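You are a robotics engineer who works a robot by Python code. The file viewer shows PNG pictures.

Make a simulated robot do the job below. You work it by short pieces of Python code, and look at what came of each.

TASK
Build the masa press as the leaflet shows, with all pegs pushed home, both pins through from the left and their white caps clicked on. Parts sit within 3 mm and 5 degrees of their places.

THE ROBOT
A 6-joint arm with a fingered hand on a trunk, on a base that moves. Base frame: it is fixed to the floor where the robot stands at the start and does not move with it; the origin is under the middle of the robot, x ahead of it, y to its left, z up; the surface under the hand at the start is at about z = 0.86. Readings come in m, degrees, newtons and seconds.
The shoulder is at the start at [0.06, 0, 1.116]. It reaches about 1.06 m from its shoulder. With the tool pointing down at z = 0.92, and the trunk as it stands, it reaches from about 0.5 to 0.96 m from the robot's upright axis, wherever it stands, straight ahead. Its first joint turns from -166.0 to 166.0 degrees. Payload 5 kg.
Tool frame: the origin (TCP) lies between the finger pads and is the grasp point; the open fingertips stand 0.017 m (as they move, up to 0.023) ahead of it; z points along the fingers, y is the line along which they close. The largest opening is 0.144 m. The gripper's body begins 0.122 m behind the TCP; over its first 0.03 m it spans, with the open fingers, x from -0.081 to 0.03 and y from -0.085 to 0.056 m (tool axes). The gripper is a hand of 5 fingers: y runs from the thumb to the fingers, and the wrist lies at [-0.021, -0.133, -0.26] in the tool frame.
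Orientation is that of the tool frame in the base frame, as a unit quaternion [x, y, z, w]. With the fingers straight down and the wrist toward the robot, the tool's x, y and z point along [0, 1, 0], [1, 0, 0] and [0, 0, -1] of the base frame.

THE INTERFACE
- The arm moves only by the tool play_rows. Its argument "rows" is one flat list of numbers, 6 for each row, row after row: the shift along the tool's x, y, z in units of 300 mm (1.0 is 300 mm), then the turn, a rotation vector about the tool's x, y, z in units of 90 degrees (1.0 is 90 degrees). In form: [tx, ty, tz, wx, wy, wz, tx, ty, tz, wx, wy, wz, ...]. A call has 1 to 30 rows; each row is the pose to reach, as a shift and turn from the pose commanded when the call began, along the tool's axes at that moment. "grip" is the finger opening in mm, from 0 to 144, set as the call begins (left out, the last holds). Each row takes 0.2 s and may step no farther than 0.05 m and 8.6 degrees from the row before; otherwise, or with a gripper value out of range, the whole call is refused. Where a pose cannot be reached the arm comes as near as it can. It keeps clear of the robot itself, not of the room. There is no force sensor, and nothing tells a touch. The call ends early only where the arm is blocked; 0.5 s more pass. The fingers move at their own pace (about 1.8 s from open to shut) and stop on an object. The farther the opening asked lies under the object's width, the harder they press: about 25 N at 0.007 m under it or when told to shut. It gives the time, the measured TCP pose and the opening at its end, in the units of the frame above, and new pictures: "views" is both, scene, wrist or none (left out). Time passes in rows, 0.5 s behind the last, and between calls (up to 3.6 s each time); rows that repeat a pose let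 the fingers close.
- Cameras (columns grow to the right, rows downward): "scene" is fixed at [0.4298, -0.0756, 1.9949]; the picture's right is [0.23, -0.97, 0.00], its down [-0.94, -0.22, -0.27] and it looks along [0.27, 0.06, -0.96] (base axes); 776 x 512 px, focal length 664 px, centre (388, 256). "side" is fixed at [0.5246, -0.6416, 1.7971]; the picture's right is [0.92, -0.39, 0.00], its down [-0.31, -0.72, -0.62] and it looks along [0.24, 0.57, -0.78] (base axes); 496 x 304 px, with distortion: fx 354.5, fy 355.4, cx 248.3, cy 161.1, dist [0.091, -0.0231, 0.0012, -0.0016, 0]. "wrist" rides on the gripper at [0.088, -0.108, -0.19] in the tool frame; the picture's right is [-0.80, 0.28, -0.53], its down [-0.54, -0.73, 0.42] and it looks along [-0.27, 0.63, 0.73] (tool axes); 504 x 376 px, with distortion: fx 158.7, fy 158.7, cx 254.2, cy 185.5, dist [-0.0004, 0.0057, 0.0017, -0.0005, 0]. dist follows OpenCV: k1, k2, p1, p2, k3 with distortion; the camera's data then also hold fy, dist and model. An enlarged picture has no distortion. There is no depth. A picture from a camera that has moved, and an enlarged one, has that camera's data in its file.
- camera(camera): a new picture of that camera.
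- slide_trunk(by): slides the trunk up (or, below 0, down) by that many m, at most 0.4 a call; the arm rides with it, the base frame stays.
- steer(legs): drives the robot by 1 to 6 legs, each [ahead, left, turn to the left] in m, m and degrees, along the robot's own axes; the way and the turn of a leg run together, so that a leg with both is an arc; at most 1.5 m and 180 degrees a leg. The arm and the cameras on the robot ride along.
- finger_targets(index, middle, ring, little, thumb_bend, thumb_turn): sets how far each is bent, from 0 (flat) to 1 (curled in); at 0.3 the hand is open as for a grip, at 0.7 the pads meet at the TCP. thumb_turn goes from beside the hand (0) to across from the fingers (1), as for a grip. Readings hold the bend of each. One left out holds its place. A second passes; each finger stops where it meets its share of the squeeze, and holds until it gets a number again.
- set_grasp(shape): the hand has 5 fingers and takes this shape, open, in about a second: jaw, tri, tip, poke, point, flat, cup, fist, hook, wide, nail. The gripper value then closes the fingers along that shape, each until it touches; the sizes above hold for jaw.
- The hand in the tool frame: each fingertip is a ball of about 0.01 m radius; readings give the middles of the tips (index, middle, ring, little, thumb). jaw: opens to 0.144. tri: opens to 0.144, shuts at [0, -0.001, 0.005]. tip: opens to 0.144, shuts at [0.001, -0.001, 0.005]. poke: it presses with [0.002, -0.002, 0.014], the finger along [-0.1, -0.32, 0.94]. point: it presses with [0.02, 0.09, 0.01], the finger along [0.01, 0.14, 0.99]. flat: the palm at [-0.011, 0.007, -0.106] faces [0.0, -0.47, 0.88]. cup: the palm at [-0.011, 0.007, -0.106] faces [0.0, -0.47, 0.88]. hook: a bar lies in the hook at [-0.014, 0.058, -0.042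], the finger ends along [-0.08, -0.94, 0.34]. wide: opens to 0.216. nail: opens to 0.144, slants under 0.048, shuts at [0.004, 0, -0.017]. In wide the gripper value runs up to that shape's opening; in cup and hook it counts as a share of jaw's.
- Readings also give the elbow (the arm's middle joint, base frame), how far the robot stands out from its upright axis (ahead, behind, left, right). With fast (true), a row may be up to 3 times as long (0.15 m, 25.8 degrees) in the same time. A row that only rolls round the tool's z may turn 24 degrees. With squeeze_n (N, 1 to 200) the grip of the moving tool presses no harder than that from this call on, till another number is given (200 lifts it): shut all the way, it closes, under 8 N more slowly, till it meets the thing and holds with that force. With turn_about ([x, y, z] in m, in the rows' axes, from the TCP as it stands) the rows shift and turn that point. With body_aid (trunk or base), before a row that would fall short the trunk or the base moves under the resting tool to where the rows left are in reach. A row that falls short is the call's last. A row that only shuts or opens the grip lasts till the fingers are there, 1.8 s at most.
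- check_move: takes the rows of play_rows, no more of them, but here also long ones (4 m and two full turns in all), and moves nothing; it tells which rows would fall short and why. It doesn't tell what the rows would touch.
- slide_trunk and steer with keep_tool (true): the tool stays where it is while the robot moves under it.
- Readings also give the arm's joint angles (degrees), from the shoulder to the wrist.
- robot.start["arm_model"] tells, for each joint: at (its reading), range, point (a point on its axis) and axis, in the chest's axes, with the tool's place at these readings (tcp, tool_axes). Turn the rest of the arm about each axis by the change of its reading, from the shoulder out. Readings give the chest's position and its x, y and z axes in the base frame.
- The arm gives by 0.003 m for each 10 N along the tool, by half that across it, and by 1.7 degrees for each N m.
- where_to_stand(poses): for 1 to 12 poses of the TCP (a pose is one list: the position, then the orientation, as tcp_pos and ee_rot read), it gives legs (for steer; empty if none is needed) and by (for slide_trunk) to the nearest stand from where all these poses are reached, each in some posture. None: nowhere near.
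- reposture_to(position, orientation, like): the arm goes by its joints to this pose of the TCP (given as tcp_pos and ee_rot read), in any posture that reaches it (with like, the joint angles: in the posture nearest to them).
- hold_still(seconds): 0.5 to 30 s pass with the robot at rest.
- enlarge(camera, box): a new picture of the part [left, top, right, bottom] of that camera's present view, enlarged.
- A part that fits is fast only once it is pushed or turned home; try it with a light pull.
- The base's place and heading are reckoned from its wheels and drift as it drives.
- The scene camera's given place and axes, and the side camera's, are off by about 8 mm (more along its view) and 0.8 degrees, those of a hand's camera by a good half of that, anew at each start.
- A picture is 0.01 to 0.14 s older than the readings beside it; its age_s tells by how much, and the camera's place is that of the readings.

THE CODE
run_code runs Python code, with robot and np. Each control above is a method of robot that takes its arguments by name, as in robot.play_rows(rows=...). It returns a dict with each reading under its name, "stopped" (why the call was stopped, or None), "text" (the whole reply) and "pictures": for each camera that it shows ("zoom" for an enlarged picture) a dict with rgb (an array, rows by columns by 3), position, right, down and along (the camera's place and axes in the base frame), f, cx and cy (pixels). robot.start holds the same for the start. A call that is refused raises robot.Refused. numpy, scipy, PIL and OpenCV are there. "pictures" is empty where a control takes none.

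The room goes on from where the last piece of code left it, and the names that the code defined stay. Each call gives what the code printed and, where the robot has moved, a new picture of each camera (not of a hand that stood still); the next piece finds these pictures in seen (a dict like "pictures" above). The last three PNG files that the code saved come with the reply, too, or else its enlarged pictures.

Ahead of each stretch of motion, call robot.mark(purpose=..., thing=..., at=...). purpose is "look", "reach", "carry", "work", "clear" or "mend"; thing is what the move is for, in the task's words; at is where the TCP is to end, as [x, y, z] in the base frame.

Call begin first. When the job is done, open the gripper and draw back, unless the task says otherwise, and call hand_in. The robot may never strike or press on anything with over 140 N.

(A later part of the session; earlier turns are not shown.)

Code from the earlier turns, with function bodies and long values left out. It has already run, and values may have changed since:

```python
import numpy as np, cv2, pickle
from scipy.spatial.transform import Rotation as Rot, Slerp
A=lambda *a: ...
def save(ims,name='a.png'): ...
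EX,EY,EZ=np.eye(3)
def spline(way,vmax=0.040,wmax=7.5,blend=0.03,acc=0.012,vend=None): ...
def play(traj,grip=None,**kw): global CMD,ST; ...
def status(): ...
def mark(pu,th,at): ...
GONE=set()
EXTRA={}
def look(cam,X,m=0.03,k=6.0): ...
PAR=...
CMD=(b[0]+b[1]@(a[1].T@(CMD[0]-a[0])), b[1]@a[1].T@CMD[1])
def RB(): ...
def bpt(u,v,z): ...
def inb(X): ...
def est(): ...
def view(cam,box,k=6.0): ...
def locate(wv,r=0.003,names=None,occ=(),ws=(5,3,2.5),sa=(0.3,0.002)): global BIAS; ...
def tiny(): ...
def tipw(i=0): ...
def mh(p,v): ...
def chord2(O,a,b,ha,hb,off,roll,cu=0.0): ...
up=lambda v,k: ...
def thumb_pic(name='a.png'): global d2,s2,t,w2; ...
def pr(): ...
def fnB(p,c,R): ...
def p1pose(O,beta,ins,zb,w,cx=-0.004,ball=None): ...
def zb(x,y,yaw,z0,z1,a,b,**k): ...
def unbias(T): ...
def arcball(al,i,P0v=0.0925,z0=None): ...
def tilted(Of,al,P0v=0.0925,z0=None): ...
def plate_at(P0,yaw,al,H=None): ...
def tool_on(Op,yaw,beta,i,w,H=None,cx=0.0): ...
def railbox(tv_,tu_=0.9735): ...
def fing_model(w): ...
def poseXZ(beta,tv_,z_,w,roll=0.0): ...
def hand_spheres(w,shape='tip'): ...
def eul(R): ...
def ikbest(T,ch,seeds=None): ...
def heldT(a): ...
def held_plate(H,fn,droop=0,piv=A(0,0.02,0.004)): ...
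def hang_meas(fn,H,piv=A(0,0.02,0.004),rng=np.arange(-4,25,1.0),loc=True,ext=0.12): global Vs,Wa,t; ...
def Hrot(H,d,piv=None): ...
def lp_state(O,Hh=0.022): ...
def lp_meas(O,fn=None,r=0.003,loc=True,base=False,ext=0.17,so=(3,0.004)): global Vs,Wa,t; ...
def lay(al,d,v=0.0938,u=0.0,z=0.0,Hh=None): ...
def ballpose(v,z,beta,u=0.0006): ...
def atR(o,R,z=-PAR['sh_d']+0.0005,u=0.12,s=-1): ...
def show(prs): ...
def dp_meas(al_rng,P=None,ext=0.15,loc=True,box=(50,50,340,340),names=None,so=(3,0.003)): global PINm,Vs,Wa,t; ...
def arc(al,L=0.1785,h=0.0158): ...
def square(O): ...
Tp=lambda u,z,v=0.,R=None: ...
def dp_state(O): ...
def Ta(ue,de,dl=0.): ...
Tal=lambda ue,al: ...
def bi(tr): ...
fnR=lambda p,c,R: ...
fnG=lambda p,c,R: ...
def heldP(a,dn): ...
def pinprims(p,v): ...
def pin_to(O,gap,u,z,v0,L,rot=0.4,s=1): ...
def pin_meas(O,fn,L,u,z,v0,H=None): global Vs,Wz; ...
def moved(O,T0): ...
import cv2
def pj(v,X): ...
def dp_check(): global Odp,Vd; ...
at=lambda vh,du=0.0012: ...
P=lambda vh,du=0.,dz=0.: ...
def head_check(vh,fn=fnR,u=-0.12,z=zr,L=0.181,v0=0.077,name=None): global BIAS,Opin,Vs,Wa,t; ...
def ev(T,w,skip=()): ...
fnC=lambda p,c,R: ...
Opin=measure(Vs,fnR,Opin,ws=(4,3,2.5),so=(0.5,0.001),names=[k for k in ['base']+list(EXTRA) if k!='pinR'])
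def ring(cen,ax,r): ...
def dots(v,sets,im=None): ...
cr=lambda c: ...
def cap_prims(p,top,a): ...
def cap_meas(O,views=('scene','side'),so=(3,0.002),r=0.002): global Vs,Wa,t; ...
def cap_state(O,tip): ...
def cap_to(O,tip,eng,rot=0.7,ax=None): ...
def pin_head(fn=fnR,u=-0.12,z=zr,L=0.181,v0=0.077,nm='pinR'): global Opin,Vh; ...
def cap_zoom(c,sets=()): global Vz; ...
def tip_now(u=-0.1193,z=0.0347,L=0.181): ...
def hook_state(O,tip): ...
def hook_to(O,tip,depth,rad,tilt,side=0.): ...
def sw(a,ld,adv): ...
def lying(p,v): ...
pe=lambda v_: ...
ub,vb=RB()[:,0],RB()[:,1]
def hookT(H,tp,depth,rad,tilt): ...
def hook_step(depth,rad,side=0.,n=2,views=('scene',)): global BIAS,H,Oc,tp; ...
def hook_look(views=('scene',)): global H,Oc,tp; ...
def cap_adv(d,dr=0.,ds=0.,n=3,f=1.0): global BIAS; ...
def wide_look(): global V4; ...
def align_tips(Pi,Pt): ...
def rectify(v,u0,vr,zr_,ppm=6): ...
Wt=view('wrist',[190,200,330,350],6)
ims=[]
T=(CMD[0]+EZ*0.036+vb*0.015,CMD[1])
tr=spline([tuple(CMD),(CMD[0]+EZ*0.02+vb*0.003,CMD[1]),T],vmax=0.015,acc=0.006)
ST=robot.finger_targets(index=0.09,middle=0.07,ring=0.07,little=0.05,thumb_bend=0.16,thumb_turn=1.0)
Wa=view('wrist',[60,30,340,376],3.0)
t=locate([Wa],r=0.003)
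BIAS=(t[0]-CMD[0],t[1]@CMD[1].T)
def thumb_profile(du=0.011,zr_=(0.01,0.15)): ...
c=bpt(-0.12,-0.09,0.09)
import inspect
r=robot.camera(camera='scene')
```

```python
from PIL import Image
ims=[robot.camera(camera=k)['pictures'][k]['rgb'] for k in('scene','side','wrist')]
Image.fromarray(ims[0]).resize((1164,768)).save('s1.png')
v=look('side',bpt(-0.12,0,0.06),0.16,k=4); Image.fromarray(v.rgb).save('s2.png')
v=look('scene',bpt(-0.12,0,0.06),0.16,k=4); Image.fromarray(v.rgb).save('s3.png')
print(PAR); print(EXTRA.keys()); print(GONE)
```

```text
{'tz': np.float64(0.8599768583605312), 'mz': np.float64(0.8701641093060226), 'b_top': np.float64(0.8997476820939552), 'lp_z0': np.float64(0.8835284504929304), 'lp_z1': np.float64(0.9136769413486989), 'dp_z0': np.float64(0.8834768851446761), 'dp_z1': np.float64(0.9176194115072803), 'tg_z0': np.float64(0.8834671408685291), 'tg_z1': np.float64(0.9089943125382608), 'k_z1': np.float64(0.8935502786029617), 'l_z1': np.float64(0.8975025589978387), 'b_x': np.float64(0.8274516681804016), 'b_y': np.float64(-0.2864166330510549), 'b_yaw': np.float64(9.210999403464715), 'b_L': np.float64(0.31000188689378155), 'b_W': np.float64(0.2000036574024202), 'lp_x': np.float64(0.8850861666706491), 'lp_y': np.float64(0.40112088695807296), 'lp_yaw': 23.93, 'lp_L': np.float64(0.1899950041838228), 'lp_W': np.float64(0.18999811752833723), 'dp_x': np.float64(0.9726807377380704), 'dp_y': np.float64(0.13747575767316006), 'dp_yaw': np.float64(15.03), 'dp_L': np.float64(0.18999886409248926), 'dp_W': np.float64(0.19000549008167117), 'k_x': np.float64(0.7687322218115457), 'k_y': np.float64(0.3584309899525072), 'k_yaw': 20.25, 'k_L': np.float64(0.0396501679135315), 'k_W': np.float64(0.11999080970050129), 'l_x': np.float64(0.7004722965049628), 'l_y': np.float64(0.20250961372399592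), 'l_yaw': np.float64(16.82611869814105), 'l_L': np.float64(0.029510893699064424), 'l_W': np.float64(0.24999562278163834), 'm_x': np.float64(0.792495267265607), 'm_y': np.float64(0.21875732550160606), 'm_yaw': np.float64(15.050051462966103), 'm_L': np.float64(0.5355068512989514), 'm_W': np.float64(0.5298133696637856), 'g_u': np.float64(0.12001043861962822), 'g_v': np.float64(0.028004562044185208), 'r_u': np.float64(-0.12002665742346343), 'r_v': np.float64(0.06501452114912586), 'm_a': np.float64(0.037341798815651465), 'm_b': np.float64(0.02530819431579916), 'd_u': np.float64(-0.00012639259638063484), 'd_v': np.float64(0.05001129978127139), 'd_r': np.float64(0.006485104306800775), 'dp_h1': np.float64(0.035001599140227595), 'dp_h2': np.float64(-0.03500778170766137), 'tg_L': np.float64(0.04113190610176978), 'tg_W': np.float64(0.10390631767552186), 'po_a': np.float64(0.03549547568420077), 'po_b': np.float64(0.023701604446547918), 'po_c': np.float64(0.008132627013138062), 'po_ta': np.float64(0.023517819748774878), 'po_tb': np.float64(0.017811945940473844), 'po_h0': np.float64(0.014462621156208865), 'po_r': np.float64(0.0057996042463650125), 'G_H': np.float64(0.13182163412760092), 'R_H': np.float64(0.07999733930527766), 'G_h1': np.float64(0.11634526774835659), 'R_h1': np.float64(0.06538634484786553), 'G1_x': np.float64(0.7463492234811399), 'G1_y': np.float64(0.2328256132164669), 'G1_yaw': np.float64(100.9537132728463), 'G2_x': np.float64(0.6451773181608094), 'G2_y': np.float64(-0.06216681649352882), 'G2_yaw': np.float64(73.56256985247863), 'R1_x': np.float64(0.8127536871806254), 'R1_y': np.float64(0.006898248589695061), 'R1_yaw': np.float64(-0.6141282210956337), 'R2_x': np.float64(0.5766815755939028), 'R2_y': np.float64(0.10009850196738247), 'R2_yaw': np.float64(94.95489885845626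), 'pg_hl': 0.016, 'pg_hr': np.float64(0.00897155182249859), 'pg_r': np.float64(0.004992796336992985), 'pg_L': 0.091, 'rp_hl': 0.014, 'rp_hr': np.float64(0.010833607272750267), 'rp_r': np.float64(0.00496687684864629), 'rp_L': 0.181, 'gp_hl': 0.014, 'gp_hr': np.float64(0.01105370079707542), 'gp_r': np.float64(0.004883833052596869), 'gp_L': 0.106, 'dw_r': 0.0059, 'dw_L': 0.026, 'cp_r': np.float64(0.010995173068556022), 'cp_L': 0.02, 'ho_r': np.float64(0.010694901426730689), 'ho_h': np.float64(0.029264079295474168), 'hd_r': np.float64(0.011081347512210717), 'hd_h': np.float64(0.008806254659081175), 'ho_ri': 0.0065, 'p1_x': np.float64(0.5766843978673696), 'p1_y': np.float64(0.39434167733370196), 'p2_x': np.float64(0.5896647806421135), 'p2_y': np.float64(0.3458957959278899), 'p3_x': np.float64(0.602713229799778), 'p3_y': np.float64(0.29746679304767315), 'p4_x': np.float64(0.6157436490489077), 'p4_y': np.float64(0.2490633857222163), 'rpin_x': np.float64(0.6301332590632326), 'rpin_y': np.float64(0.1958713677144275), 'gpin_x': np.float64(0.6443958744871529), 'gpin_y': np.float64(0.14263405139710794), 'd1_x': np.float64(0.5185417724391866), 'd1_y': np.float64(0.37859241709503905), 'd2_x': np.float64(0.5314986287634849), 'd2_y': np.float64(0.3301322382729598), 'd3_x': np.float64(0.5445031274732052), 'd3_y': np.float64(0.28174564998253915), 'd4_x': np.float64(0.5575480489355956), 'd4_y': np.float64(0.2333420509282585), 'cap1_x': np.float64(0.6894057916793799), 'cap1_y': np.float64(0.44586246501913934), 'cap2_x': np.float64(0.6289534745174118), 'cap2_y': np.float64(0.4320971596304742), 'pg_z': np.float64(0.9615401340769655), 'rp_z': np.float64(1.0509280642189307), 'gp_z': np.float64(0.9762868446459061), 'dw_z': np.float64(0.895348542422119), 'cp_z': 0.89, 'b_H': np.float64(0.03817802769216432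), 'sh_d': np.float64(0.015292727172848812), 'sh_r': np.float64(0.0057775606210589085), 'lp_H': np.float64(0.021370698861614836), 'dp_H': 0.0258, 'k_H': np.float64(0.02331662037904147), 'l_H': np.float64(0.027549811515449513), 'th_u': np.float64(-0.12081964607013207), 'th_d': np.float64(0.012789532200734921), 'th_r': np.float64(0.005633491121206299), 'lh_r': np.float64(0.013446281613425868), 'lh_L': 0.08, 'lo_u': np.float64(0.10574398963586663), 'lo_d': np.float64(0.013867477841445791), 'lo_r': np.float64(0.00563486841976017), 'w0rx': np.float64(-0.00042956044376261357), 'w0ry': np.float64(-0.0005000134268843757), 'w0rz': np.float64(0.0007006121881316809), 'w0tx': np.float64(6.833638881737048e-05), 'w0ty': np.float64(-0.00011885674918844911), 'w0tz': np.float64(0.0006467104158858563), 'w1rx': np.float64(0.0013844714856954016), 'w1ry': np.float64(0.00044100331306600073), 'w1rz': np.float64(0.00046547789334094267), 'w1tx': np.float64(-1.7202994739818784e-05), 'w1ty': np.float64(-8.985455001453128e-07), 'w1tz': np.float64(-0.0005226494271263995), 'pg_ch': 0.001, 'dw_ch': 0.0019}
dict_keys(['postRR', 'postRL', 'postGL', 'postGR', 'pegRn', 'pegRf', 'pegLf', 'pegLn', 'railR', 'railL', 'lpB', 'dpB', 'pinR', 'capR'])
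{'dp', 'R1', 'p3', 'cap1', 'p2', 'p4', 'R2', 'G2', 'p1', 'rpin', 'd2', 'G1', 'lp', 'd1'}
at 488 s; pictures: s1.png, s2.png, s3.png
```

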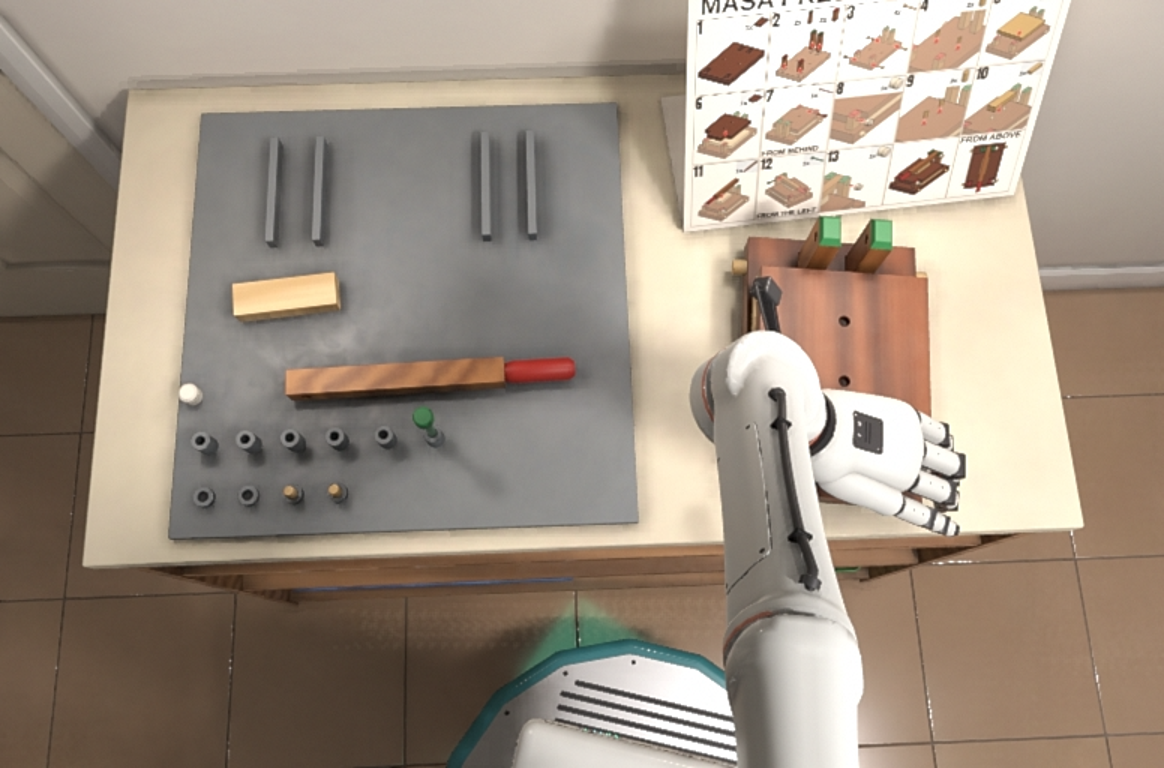

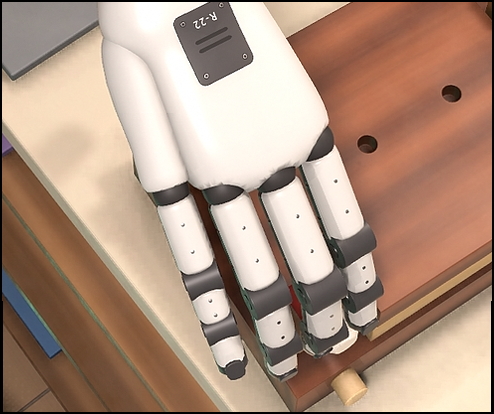

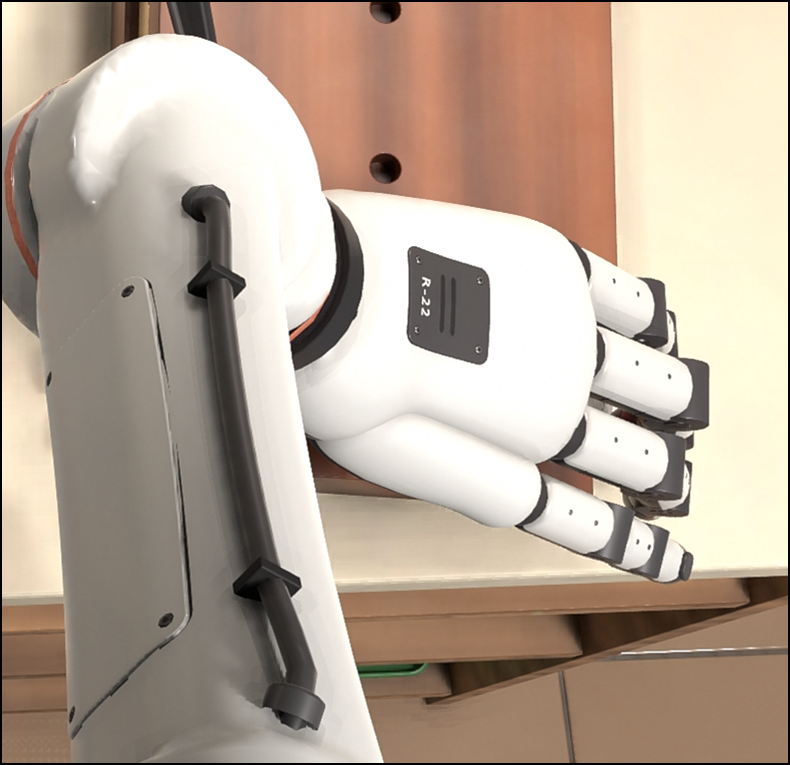

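```python
a=robot.enlarge(camera='scene',box=[452,45,590,155])['pictures']['zoom']['rgb']
b=robot.enlarge(camera='scene',box=[560,35,700,145])['pictures']['zoom']['rgb']
Image.fromarray(a).save('s1.png'); Image.fromarray(b).save('s2.png'); print(a.shape)
im=thumb_profile(); Image.fromarray(im).save('s3.png')
```

```text
(512, 776, 3)
at 488 s; pictures: s1.png, s2.png, s3.png
```

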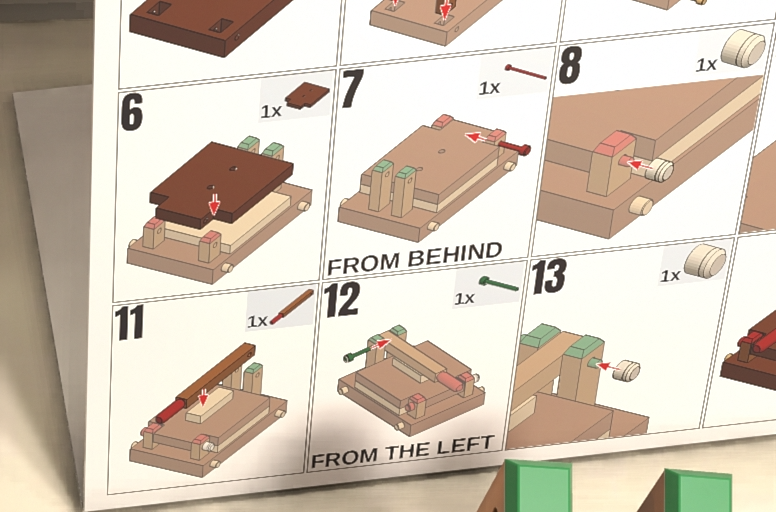

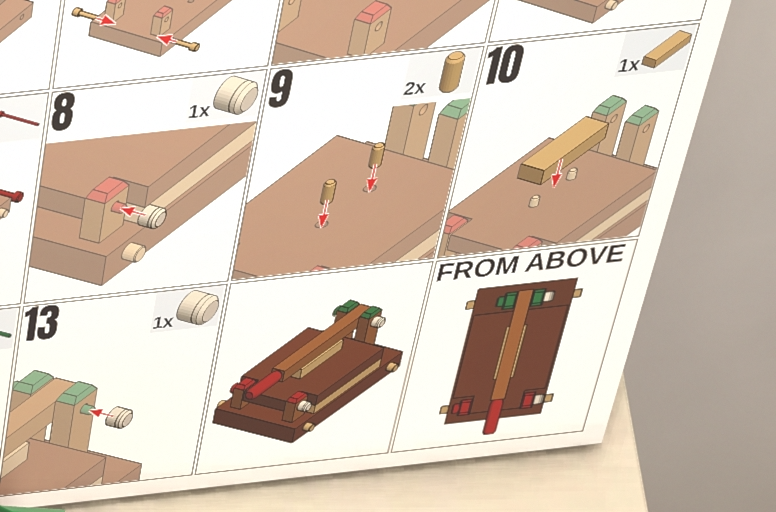

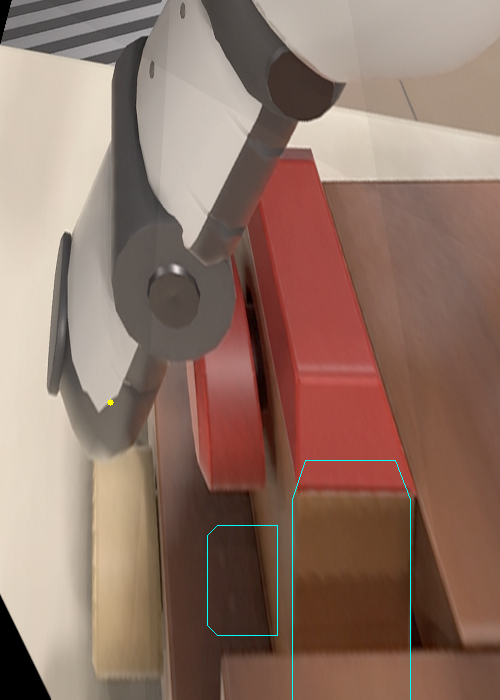

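```python
def upd(r):
    global ST
    ST=r; print('bend',r['bend'],'w',r['width'],'stopped',r['stopped']); print('tips tool',(A(r['fingertips'])*1000).round(1).tolist())
    print('tips board',[np.round(inb(tipw(i))*1000,1).tolist() for i in range(5)],'sep %.1f'%(np.linalg.norm(tipw(0)-tipw(4))*1000))
upd(robot.hold_still(seconds=0.5)); tiny()
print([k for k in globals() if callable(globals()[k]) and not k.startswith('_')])
```

```text
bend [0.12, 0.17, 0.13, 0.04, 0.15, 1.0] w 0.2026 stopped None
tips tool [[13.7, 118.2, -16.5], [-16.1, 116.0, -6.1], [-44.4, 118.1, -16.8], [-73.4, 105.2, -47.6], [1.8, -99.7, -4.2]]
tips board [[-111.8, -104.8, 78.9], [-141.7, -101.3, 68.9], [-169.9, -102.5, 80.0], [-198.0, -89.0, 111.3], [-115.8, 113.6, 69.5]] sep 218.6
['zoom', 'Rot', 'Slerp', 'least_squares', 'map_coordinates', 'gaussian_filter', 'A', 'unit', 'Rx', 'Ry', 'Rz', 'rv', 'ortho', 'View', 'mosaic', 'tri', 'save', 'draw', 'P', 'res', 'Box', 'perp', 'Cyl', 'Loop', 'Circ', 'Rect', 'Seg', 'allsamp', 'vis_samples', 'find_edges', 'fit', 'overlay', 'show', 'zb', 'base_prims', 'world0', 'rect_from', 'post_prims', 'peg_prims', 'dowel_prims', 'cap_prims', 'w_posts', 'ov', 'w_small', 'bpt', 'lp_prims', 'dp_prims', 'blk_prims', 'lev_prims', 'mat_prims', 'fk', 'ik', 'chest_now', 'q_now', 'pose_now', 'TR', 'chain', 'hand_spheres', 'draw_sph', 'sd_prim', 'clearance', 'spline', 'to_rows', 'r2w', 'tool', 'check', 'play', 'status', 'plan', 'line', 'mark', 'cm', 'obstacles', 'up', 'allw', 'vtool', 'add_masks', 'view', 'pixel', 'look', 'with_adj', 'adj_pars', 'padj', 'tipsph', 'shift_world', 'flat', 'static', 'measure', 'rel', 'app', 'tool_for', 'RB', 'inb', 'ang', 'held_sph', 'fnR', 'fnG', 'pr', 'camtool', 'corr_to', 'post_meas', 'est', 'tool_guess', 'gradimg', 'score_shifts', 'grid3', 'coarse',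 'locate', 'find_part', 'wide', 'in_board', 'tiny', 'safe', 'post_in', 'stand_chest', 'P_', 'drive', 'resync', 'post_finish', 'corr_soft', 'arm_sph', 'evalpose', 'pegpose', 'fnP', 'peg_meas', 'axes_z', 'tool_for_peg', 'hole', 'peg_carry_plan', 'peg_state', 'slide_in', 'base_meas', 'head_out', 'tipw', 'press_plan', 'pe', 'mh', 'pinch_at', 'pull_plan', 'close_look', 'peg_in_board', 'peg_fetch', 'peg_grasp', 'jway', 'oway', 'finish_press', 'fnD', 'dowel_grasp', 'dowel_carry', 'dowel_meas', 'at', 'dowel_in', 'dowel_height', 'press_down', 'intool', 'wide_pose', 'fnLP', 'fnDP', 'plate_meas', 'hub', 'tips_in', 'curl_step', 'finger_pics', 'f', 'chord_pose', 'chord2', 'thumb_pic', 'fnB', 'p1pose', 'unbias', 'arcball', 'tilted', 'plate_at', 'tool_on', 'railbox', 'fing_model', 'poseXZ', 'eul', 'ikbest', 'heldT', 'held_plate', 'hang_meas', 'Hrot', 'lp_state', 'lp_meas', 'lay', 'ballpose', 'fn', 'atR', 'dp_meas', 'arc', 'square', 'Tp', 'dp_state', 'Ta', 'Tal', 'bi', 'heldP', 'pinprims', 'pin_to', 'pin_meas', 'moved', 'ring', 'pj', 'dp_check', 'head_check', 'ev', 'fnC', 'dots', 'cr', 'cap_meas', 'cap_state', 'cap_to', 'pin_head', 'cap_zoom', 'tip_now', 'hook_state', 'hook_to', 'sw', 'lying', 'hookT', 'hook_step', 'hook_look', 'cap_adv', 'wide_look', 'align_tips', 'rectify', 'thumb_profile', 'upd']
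at 488 s; pictures: scene, wrist, side
```

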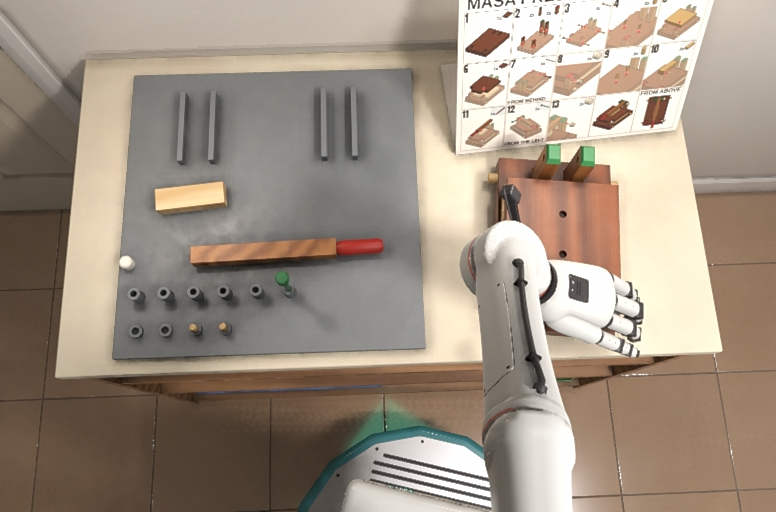

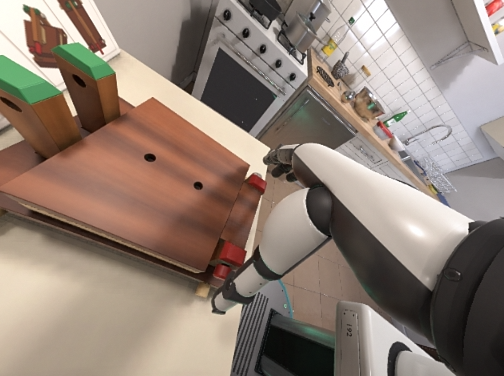

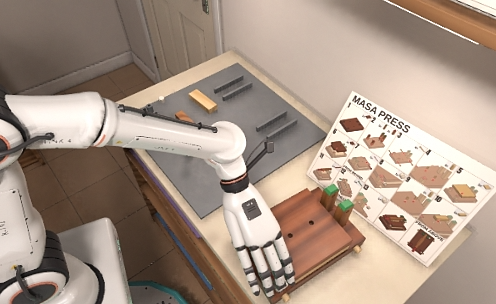

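```python
T1=align_tips(bpt(-0.1194,-0.109,0.0625),bpt(-0.1194,0.110,0.0635))
print(T1[0]-CMD[0],np.degrees(np.linalg.norm(Rot.from_matrix(T1[1]@CMD[1].T).as_rotvec())))
tr=spline([CMD,T1],vmax=0.006,wmax=1.5); print(len(tr))
mark('reach','red pin head and white cap',T1[0]-A([0,0,0.018]))
r=play(tr,squeeze_n=40); upd(ST); wide_look()
```

```text
[-0.0048 -0.0039 -0.0106] 2.911220112612649
3
t 489.4 tcp [ 0.7014 -0.2965  0.9538] err mm [-0.6 -3.8  6.1] deg [-0.73  0.37 -0.1 ] w 0.2055 tips [0.0134, 0.1211, -0.018] [0.0018, -0.0997, -0.0042] q [ -5.   8. 123. -60.  67.  97.] chest z 1.1147
bend [0.09, 0.1, 0.07, 0.04, 0.21, 1.0] w 0.2055 stopped None
tips tool [[13.4, 121.1, -18.0], [-15.9, 129.4, -11.2], [-45.6, 127.2, -22.8], [-73.4, 105.2, -47.6], [1.8, -99.7, -4.2]]
tips board [[-119.9, -111.5, 64.0], [-149.6, -117.8, 57.1], [-179.0, -114.7, 69.3], [-205.3, -92.7, 95.7], [-119.3, 110.0, 63.6]] sep 221.5
at 489 s; pictures: scene, wrist, side, a.png
```

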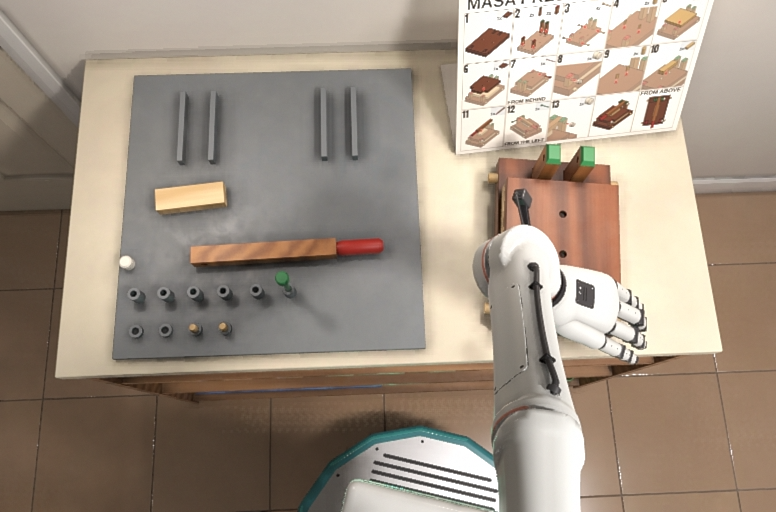

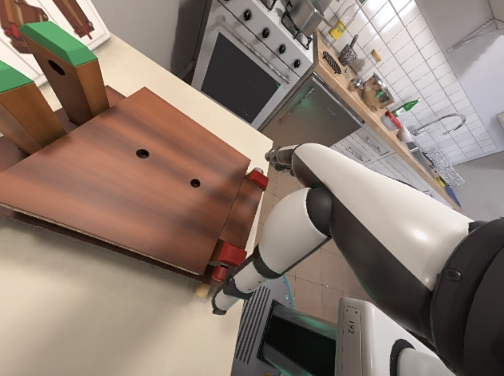

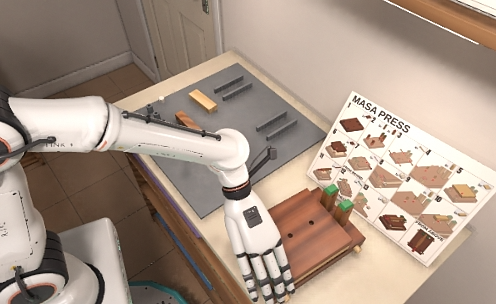

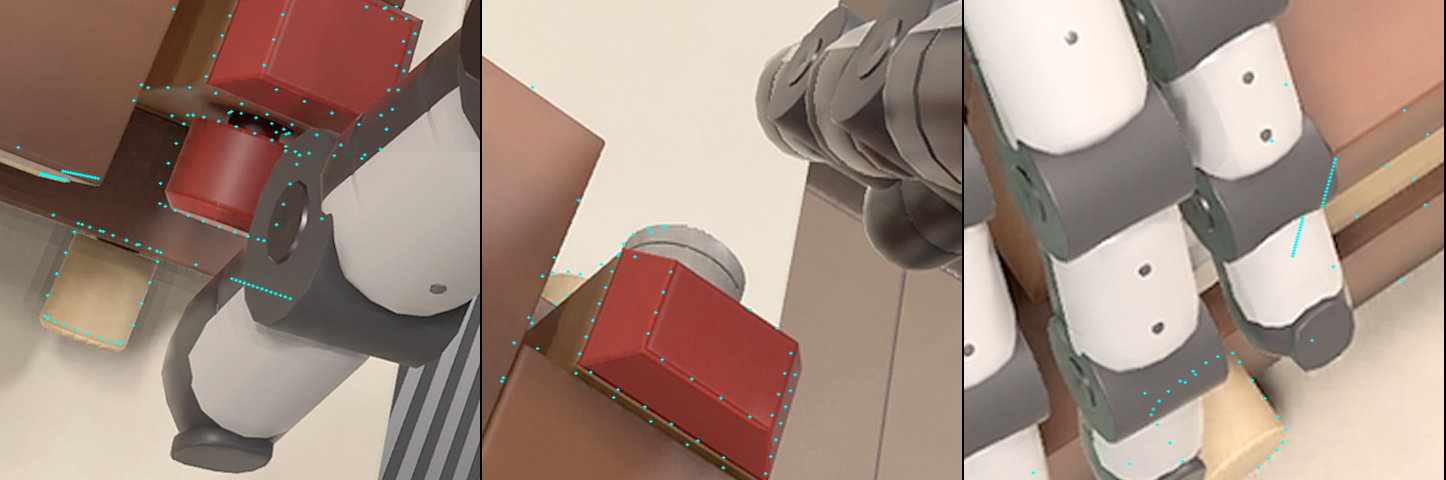

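```python
def fix(r=0.003):
    global Wa,t,BIAS
    Wa=view('wrist',[60,30,340,340],3.0); t=locate([Wa],r=r); BIAS=(t[0]-CMD[0],t[1]@CMD[1].T)
    print('tips board',[np.round(inb(tipw(i))*1000,1).tolist() for i in range(5)],'bias',(BIAS[0]*1000).round(1))
fix()
v=look('wrist',bpt(-0.12,-0.1,0.05),0.05,k=6)
def circ_at(c,r,v,im,col=(255,255,0)):
    p=v.proj(c[None])[0] if hasattr(v,'proj') else pj(v,c); d=np.linalg.norm(c-v.pos) if hasattr(v,'pos') else None
    return p,d
print([k for k in dir(v) if not k.startswith('_')]); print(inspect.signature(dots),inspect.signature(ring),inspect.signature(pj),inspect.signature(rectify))
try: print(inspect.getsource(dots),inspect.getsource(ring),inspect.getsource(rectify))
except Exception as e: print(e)
Image.fromarray(thumb_profile()).save('s3.png')
```

```text
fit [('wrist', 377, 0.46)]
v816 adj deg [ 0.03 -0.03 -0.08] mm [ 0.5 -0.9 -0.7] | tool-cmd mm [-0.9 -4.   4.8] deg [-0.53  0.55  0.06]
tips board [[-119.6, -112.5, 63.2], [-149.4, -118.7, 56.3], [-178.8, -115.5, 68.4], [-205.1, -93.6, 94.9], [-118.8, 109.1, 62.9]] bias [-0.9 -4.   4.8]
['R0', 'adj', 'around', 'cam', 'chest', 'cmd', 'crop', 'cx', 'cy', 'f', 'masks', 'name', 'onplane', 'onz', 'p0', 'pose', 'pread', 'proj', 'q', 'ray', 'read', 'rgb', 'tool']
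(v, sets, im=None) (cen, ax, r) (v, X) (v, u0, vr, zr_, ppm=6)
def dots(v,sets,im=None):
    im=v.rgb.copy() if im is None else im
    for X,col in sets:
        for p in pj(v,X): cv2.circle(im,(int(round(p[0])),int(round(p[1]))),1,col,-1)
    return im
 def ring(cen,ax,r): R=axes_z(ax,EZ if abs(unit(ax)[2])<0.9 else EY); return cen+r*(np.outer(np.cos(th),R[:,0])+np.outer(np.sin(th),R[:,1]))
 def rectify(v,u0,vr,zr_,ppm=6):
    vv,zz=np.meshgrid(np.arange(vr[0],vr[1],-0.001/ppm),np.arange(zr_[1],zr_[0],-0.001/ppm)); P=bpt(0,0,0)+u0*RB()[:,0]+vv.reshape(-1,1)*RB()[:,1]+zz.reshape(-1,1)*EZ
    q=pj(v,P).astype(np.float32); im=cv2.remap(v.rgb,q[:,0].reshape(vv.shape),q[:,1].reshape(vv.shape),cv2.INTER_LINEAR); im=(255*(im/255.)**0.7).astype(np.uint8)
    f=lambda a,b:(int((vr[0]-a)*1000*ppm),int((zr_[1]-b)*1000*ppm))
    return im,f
at 489 s; pictures: s3.png
```

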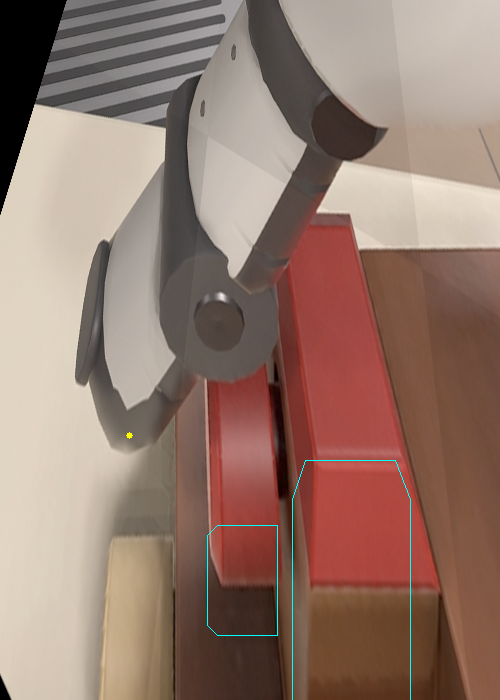

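```python
T2=align_tips(bpt(-0.1194,-0.1115,0.044),bpt(-0.1194,0.110,0.0465))
tr=spline([CMD,T2],vmax=0.006,wmax=1.5); print(len(tr))
r=play(tr); upd(ST); fix(); wide_look(); Image.fromarray(thumb_profile()).save('s3.png')
```

```text
3
t 490.5 tcp [ 0.6992 -0.2966  0.9345] err mm [-2.4 -5.   4.4] deg [-0.99  0.39 -0.32] w 0.2085 tips [0.0139, 0.1238, -0.0205] [0.0004, -0.0979, -0.0043] q [ -5.  10. 124. -59.  64.  99.] chest z 1.1147
bend [0.07, 0.07, 0.07, 0.04, 0.22, 1.0] w 0.2085 stopped None
tips tool [[13.9, 123.8, -20.5], [-14.8, 136.8, -14.7], [-45.6, 127.2, -22.8], [-73.4, 105.2, -47.6], [0.4, -97.9, -4.3]]
tips board [[-119.0, -114.3, 46.3], [-148.5, -125.4, 40.0], [-178.6, -114.8, 49.2], [-204.9, -93.2, 76.0], [-120.9, 108.3, 46.5]] sep 222.7
fit [('wrist', 330, 0.51)]
v819 adj deg [-0.23  0.1  -0.23] mm [-1.7  0.7 -0.1] | tool-cmd mm [-2.6 -3.3  4.7] deg [-0.76  0.64 -0.18]
tips board [[-121.1, -113.4, 46.7], [-150.6, -124.3, 40.5], [-180.7, -113.6, 49.8], [-206.9, -91.8, 76.5], [-122.1, 109.3, 46.1]] bias [-2.6 -3.3  4.7]
at 490 s; pictures: scene, wrist, side, a.png, s3.png
```

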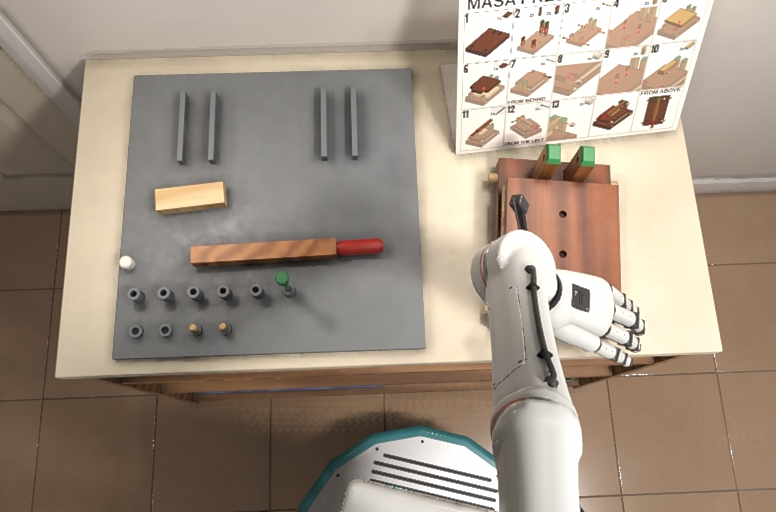

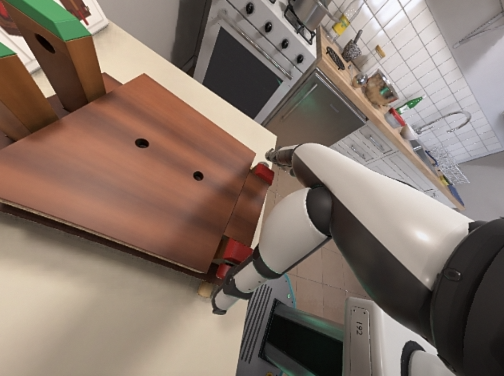

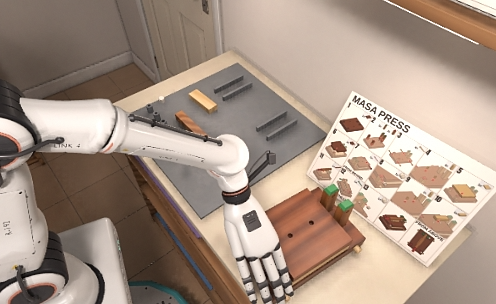

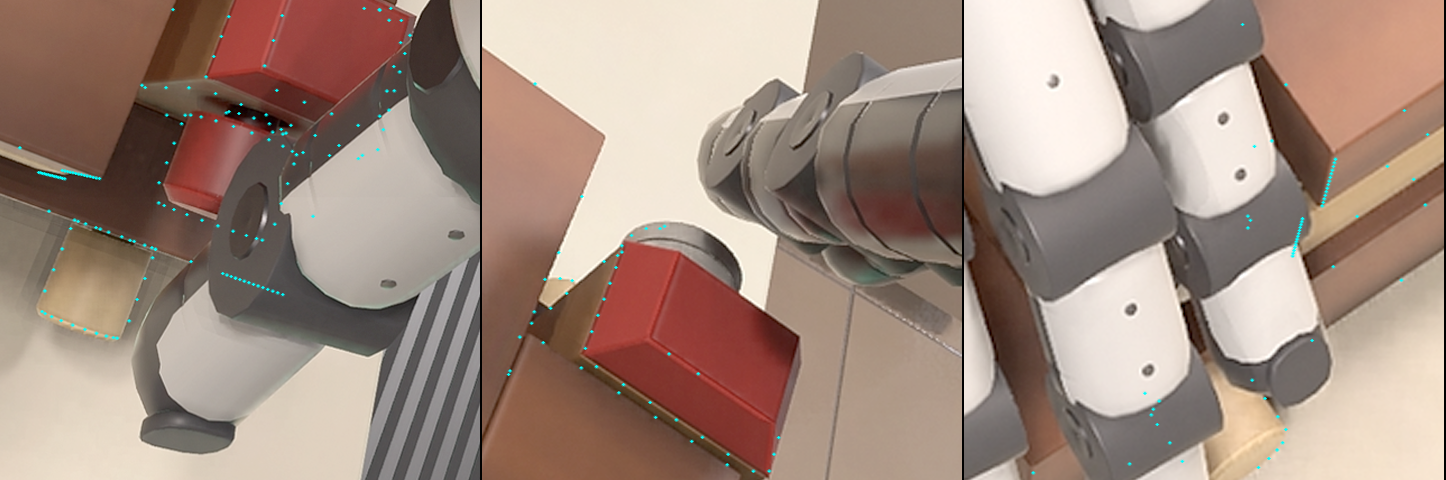

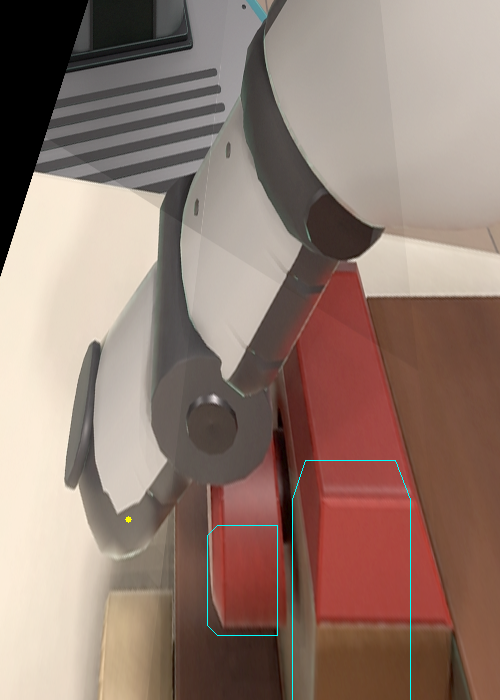

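```python
T3=align_tips(bpt(-0.1192,-0.1128,0.0445),bpt(-0.1192,0.1098,0.0465))
r=play([T3]); fix()
mark('work','click the white cap onto the red pin',est()[0])
upd(robot.finger_targets(index=0.25,thumb_bend=0.38)); fix(); wide_look(); Image.fromarray(thumb_profile()).save('s3.png')
```

```text
t 491.2 tcp [ 0.7011 -0.2941  0.9326] err mm [-2.8 -3.6  3.2] deg [-0.74  0.33 -0.08] w 0.2086 tips [0.0139, 0.1238, -0.0205] [0.0004, -0.0979, -0.0043] q [ -4.  10. 124. -58.  64.  98.] chest z 1.1146
fit [('wrist', 322, 0.5)]
v824 adj deg [ 0.02 -0.27  0.22] mm [ 0.3  0.6 -0.2] | tool-cmd mm [-2.4 -2.7  4.5] deg [-0.74  0.37  0.05]
tips board [[-118.4, -112.2, 44.4], [-147.9, -123.1, 37.9], [-178.0, -112.4, 47.2], [-204.3, -91.0, 74.0], [-119.3, 110.4, 46.3]] bias [-2.4 -2.7  4.5]
bend [0.12, 0.07, 0.07, 0.04, 0.23, 0.98] w 0.1951 stopped None
tips tool [[10.5, 116.3, -13.9], [-14.8, 136.8, -14.7], [-45.6, 127.2, -22.8], [-73.4, 105.2, -47.6], [5.3, -93.5, -1.0]]
tips board [[-121.4, -104.1, 38.5], [-147.9, -123.1, 37.9], [-178.0, -112.4, 47.2], [-204.3, -91.0, 74.0], [-114.7, 106.1, 42.6]] sep 210.3
fit [('wrist', 316, 0.54)]
v825 adj deg [0.17 0.11 0.43] mm [ 1.2 -3.6  2.7] | tool-cmd mm [-1.2 -6.3  7.3] deg [-0.58  0.47  0.48]
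tips board [[-120.0, -107.8, 40.8], [-146.3, -127.0, 40.3], [-176.5, -116.6, 49.6], [-202.9, -95.5, 76.5], [-114.8, 102.4, 45.6]] bias [-1.2 -6.3  7.3]
at 492 s; pictures: scene, wrist, side, a.png, s3.png
```

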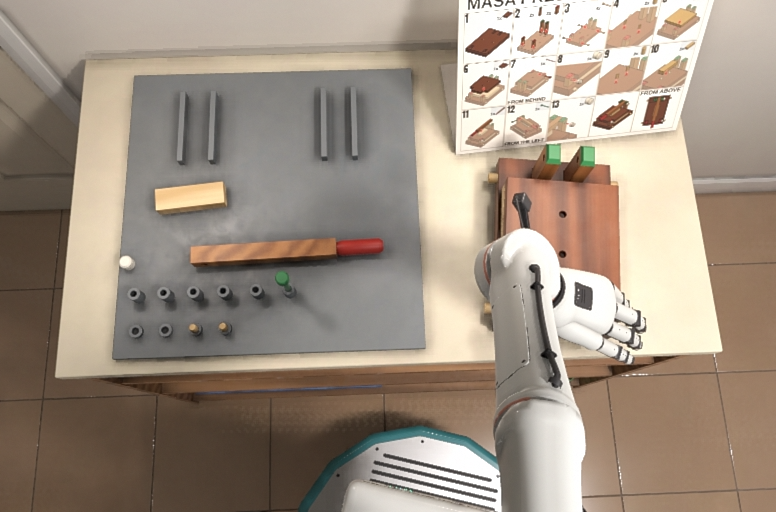

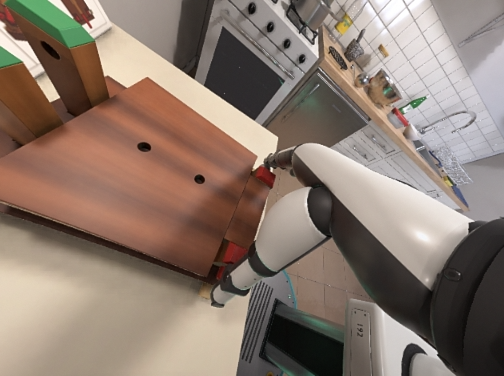

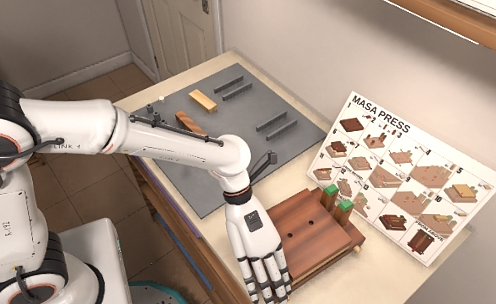

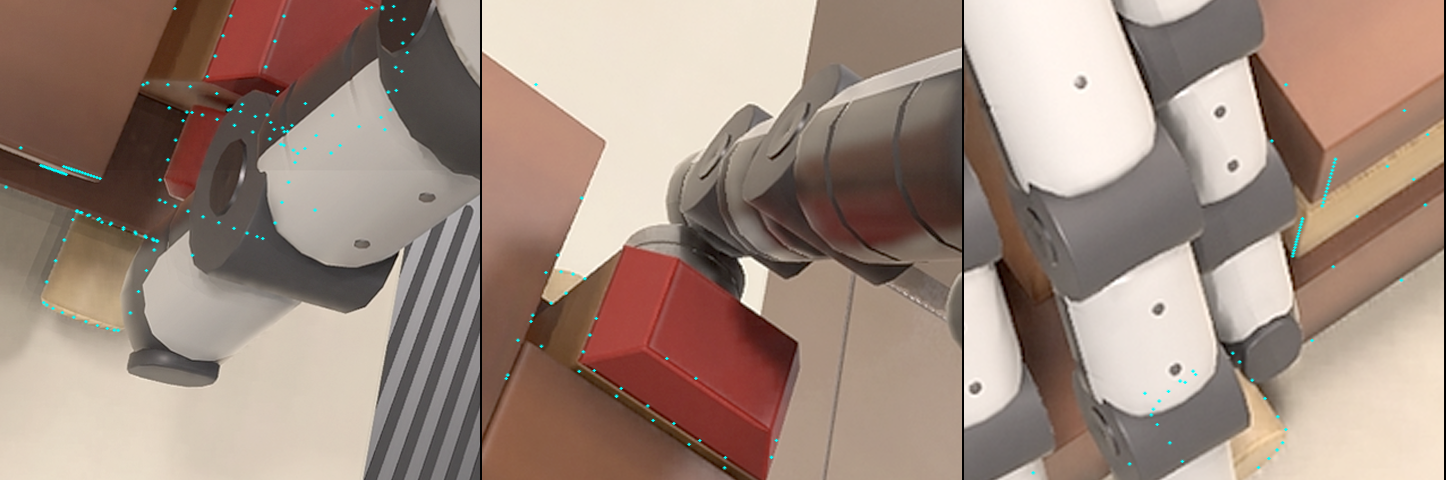

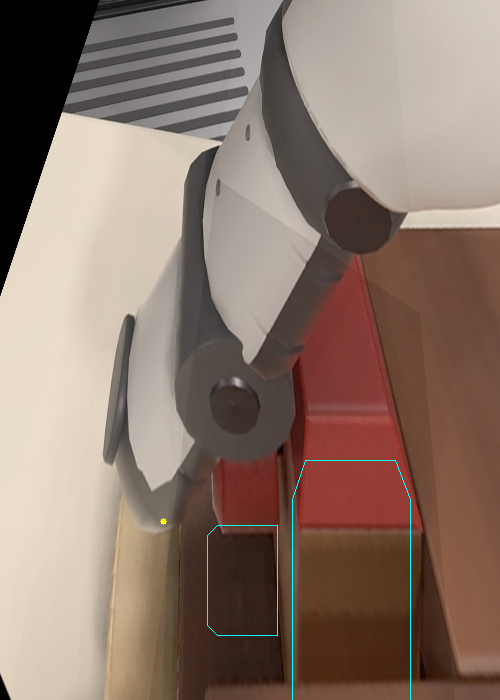

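```python
upd(robot.hold_still(seconds=1.0)); fix()
def gap_pic():
    Wt=look('wrist',bpt(-0.115,0.085,0.036),0.025,k=6); ims=[]
    for u0 in(-0.1194+0.0105,):
        im,f=rectify(Wt,u0,(0.110,0.060),(0.015,0.065),12)
        for vv in(0.077,0.091,0.0936): cv2.line(im,f(vv,0.015),f(vv,0.024),(0,255,255),1)
        ims.append(im)
    ims.append((255*(Wt.around(bpt(-0.112,0.083,0.036),0.018,600).rgb/255.)**0.7).astype(np.uint8))
    W2=look('wrist',bpt(-0.12,-0.09,0.04),0.03,k=6); ims.append((255*(W2.around(bpt(-0.12,-0.09,0.04),0.025,600).rgb/255.)**0.7).astype(np.uint8))
    save(ims,'a.png')
gap_pic()
```

```text
bend [0.12, 0.07, 0.07, 0.04, 0.22, 0.99] w 0.1942 stopped None
tips tool [[10.5, 116.3, -13.9], [-14.8, 136.8, -14.7], [-45.6, 127.2, -22.8], [-73.4, 105.2, -47.6], [3.9, -93.4, -1.5]]
tips board [[-120.0, -107.8, 40.8], [-146.3, -127.0, 40.3], [-176.5, -116.6, 49.6], [-202.9, -95.5, 76.5], [-116.2, 102.3, 46.1]] sep 210.2
fit [('wrist', 313, 0.48)]
v830 adj deg [ 0.21  0.09 -0.12] mm [0.2 0.3 0.3] | tool-cmd mm [-1.  -6.   7.6] deg [-0.37  0.57  0.36]
tips board [[-119.9, -107.6, 40.7], [-146.3, -126.7, 40.1], [-176.4, -116.3, 49.5], [-202.8, -95.2, 76.5], [-115.7, 102.5, 46.8]] bias [-1.  -6.   7.6]
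at 493 s; pictures: scene, wrist, side, a.png
```

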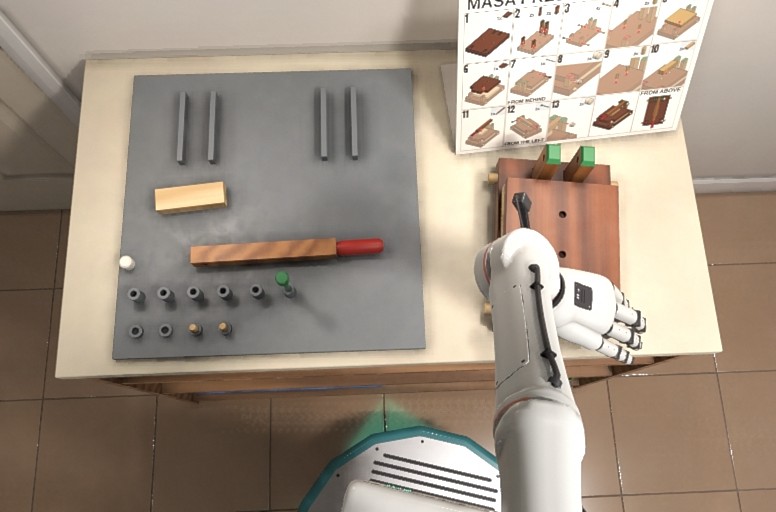

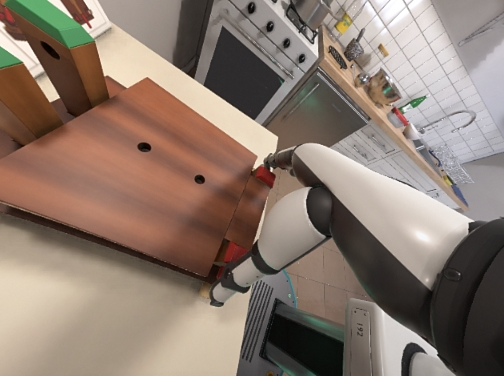

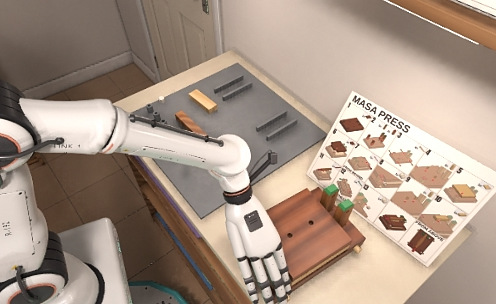

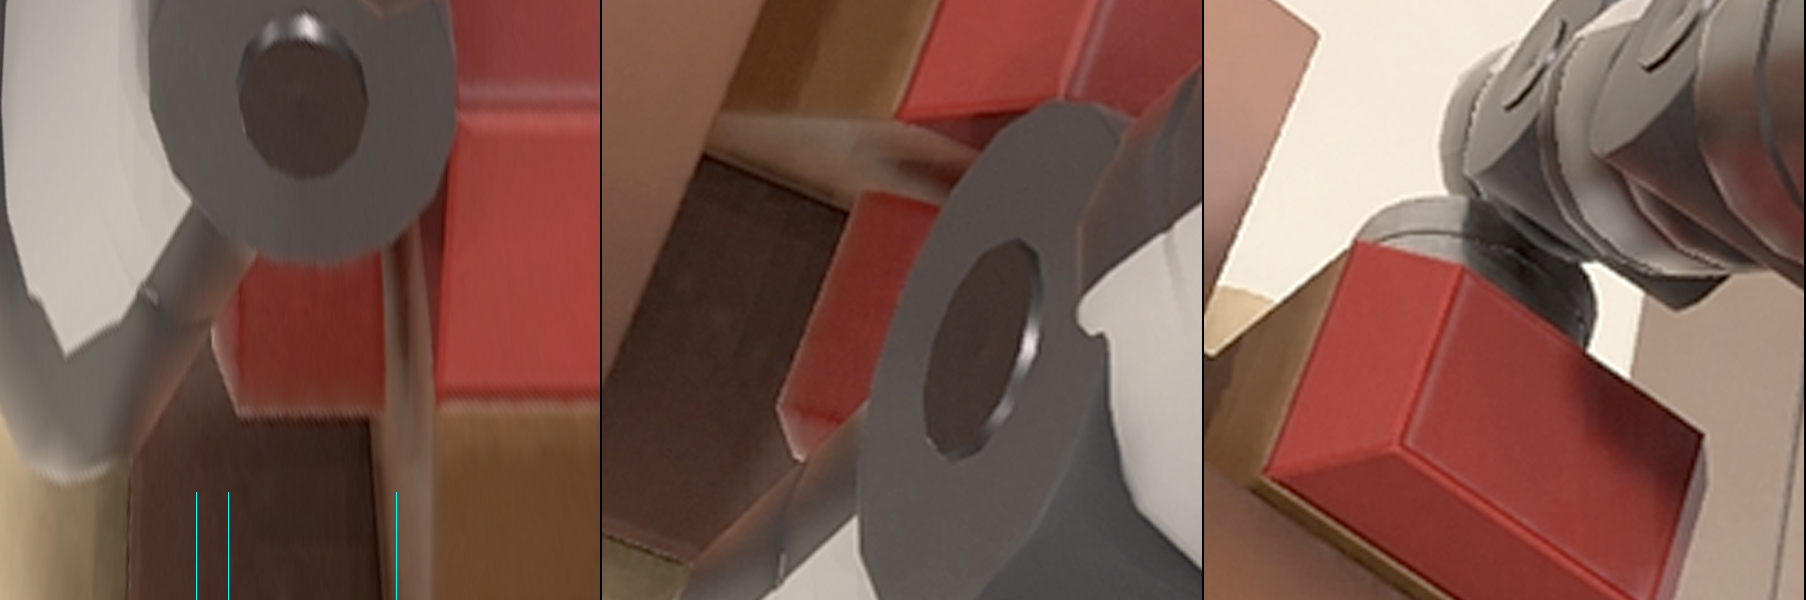

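```python
T4=(CMD[0]-RB()[:,1]*0.003+EZ*0.001,CMD[1])
r=play([T4]); upd(ST); fix()
upd(robot.finger_targets(index=0.35,thumb_bend=0.5)); fix(); gap_pic()
```

```text
t 494.1 tcp [ 0.7031 -0.2986  0.938 ] err mm [-1.3 -5.1  7.6] deg [-1.52 -0.04 -0.2 ] w 0.1936 tips [0.0116, 0.1129, -0.0122] [0.0032, -0.0943, -0.0019] q [ -4.  10. 123. -60.  64.  99.] chest z 1.1147
bend [0.13, 0.07, 0.07, 0.04, 0.22, 0.99] w 0.1936 stopped None
tips tool [[11.6, 112.9, -12.2], [-14.8, 136.8, -14.7], [-45.6, 127.2, -22.8], [-73.4, 105.2, -47.6], [3.2, -94.3, -1.9]]
tips board [[-118.7, -107.1, 40.3], [-146.3, -129.7, 41.1], [-176.4, -119.3, 50.5], [-202.8, -98.2, 77.5], [-116.3, 100.4, 48.3]] sep 207.6
fit [('wrist', 263, 0.48)]
v833 adj deg [-0.47 -0.13 -0.16] mm [ 0.5 -0.3  0.5] | tool-cmd mm [-0.5 -6.3  8. ] deg [-0.84  0.44  0.2 ]
tips board [[-118.6, -107.4, 41.7], [-146.2, -130.0, 42.7], [-176.4, -119.4, 52.0], [-202.7, -98.0, 78.8], [-115.7, 100.1, 47.9]] bias [-0.5 -6.3  8. ]
bend [0.14, 0.07, 0.07, 0.04, 0.18, 1.0] w 0.1915 stopped None
tips tool [[10.6, 112.0, -11.8], [-14.8, 136.8, -14.7], [-45.6, 127.2, -22.8], [-73.4, 105.2, -47.6], [1.0, -93.9, -2.3]]
tips board [[-119.5, -106.4, 41.4], [-146.2, -130.0, 42.7], [-176.4, -119.4, 52.0], [-202.7, -98.0, 78.8], [-117.9, 99.8, 48.3]] sep 206.3
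fit [('wrist', 236, 0.69)]
v834 adj deg [ 0.06  0.06 -0.82] mm [3.1 0.  2. ] | tool-cmd mm [ 2.6 -6.3 10.1] deg [-0.77  0.51 -0.62]
tips board [[-118.1, -107.0, 43.3], [-145.1, -130.1, 44.6], [-175.1, -119.1, 53.9], [-201.1, -97.3, 80.8], [-113.5, 99.2, 50.5]] bias [ 2.6 -6.3 10.1]
at 495 s; pictures: scene, wrist, side, a.png
```

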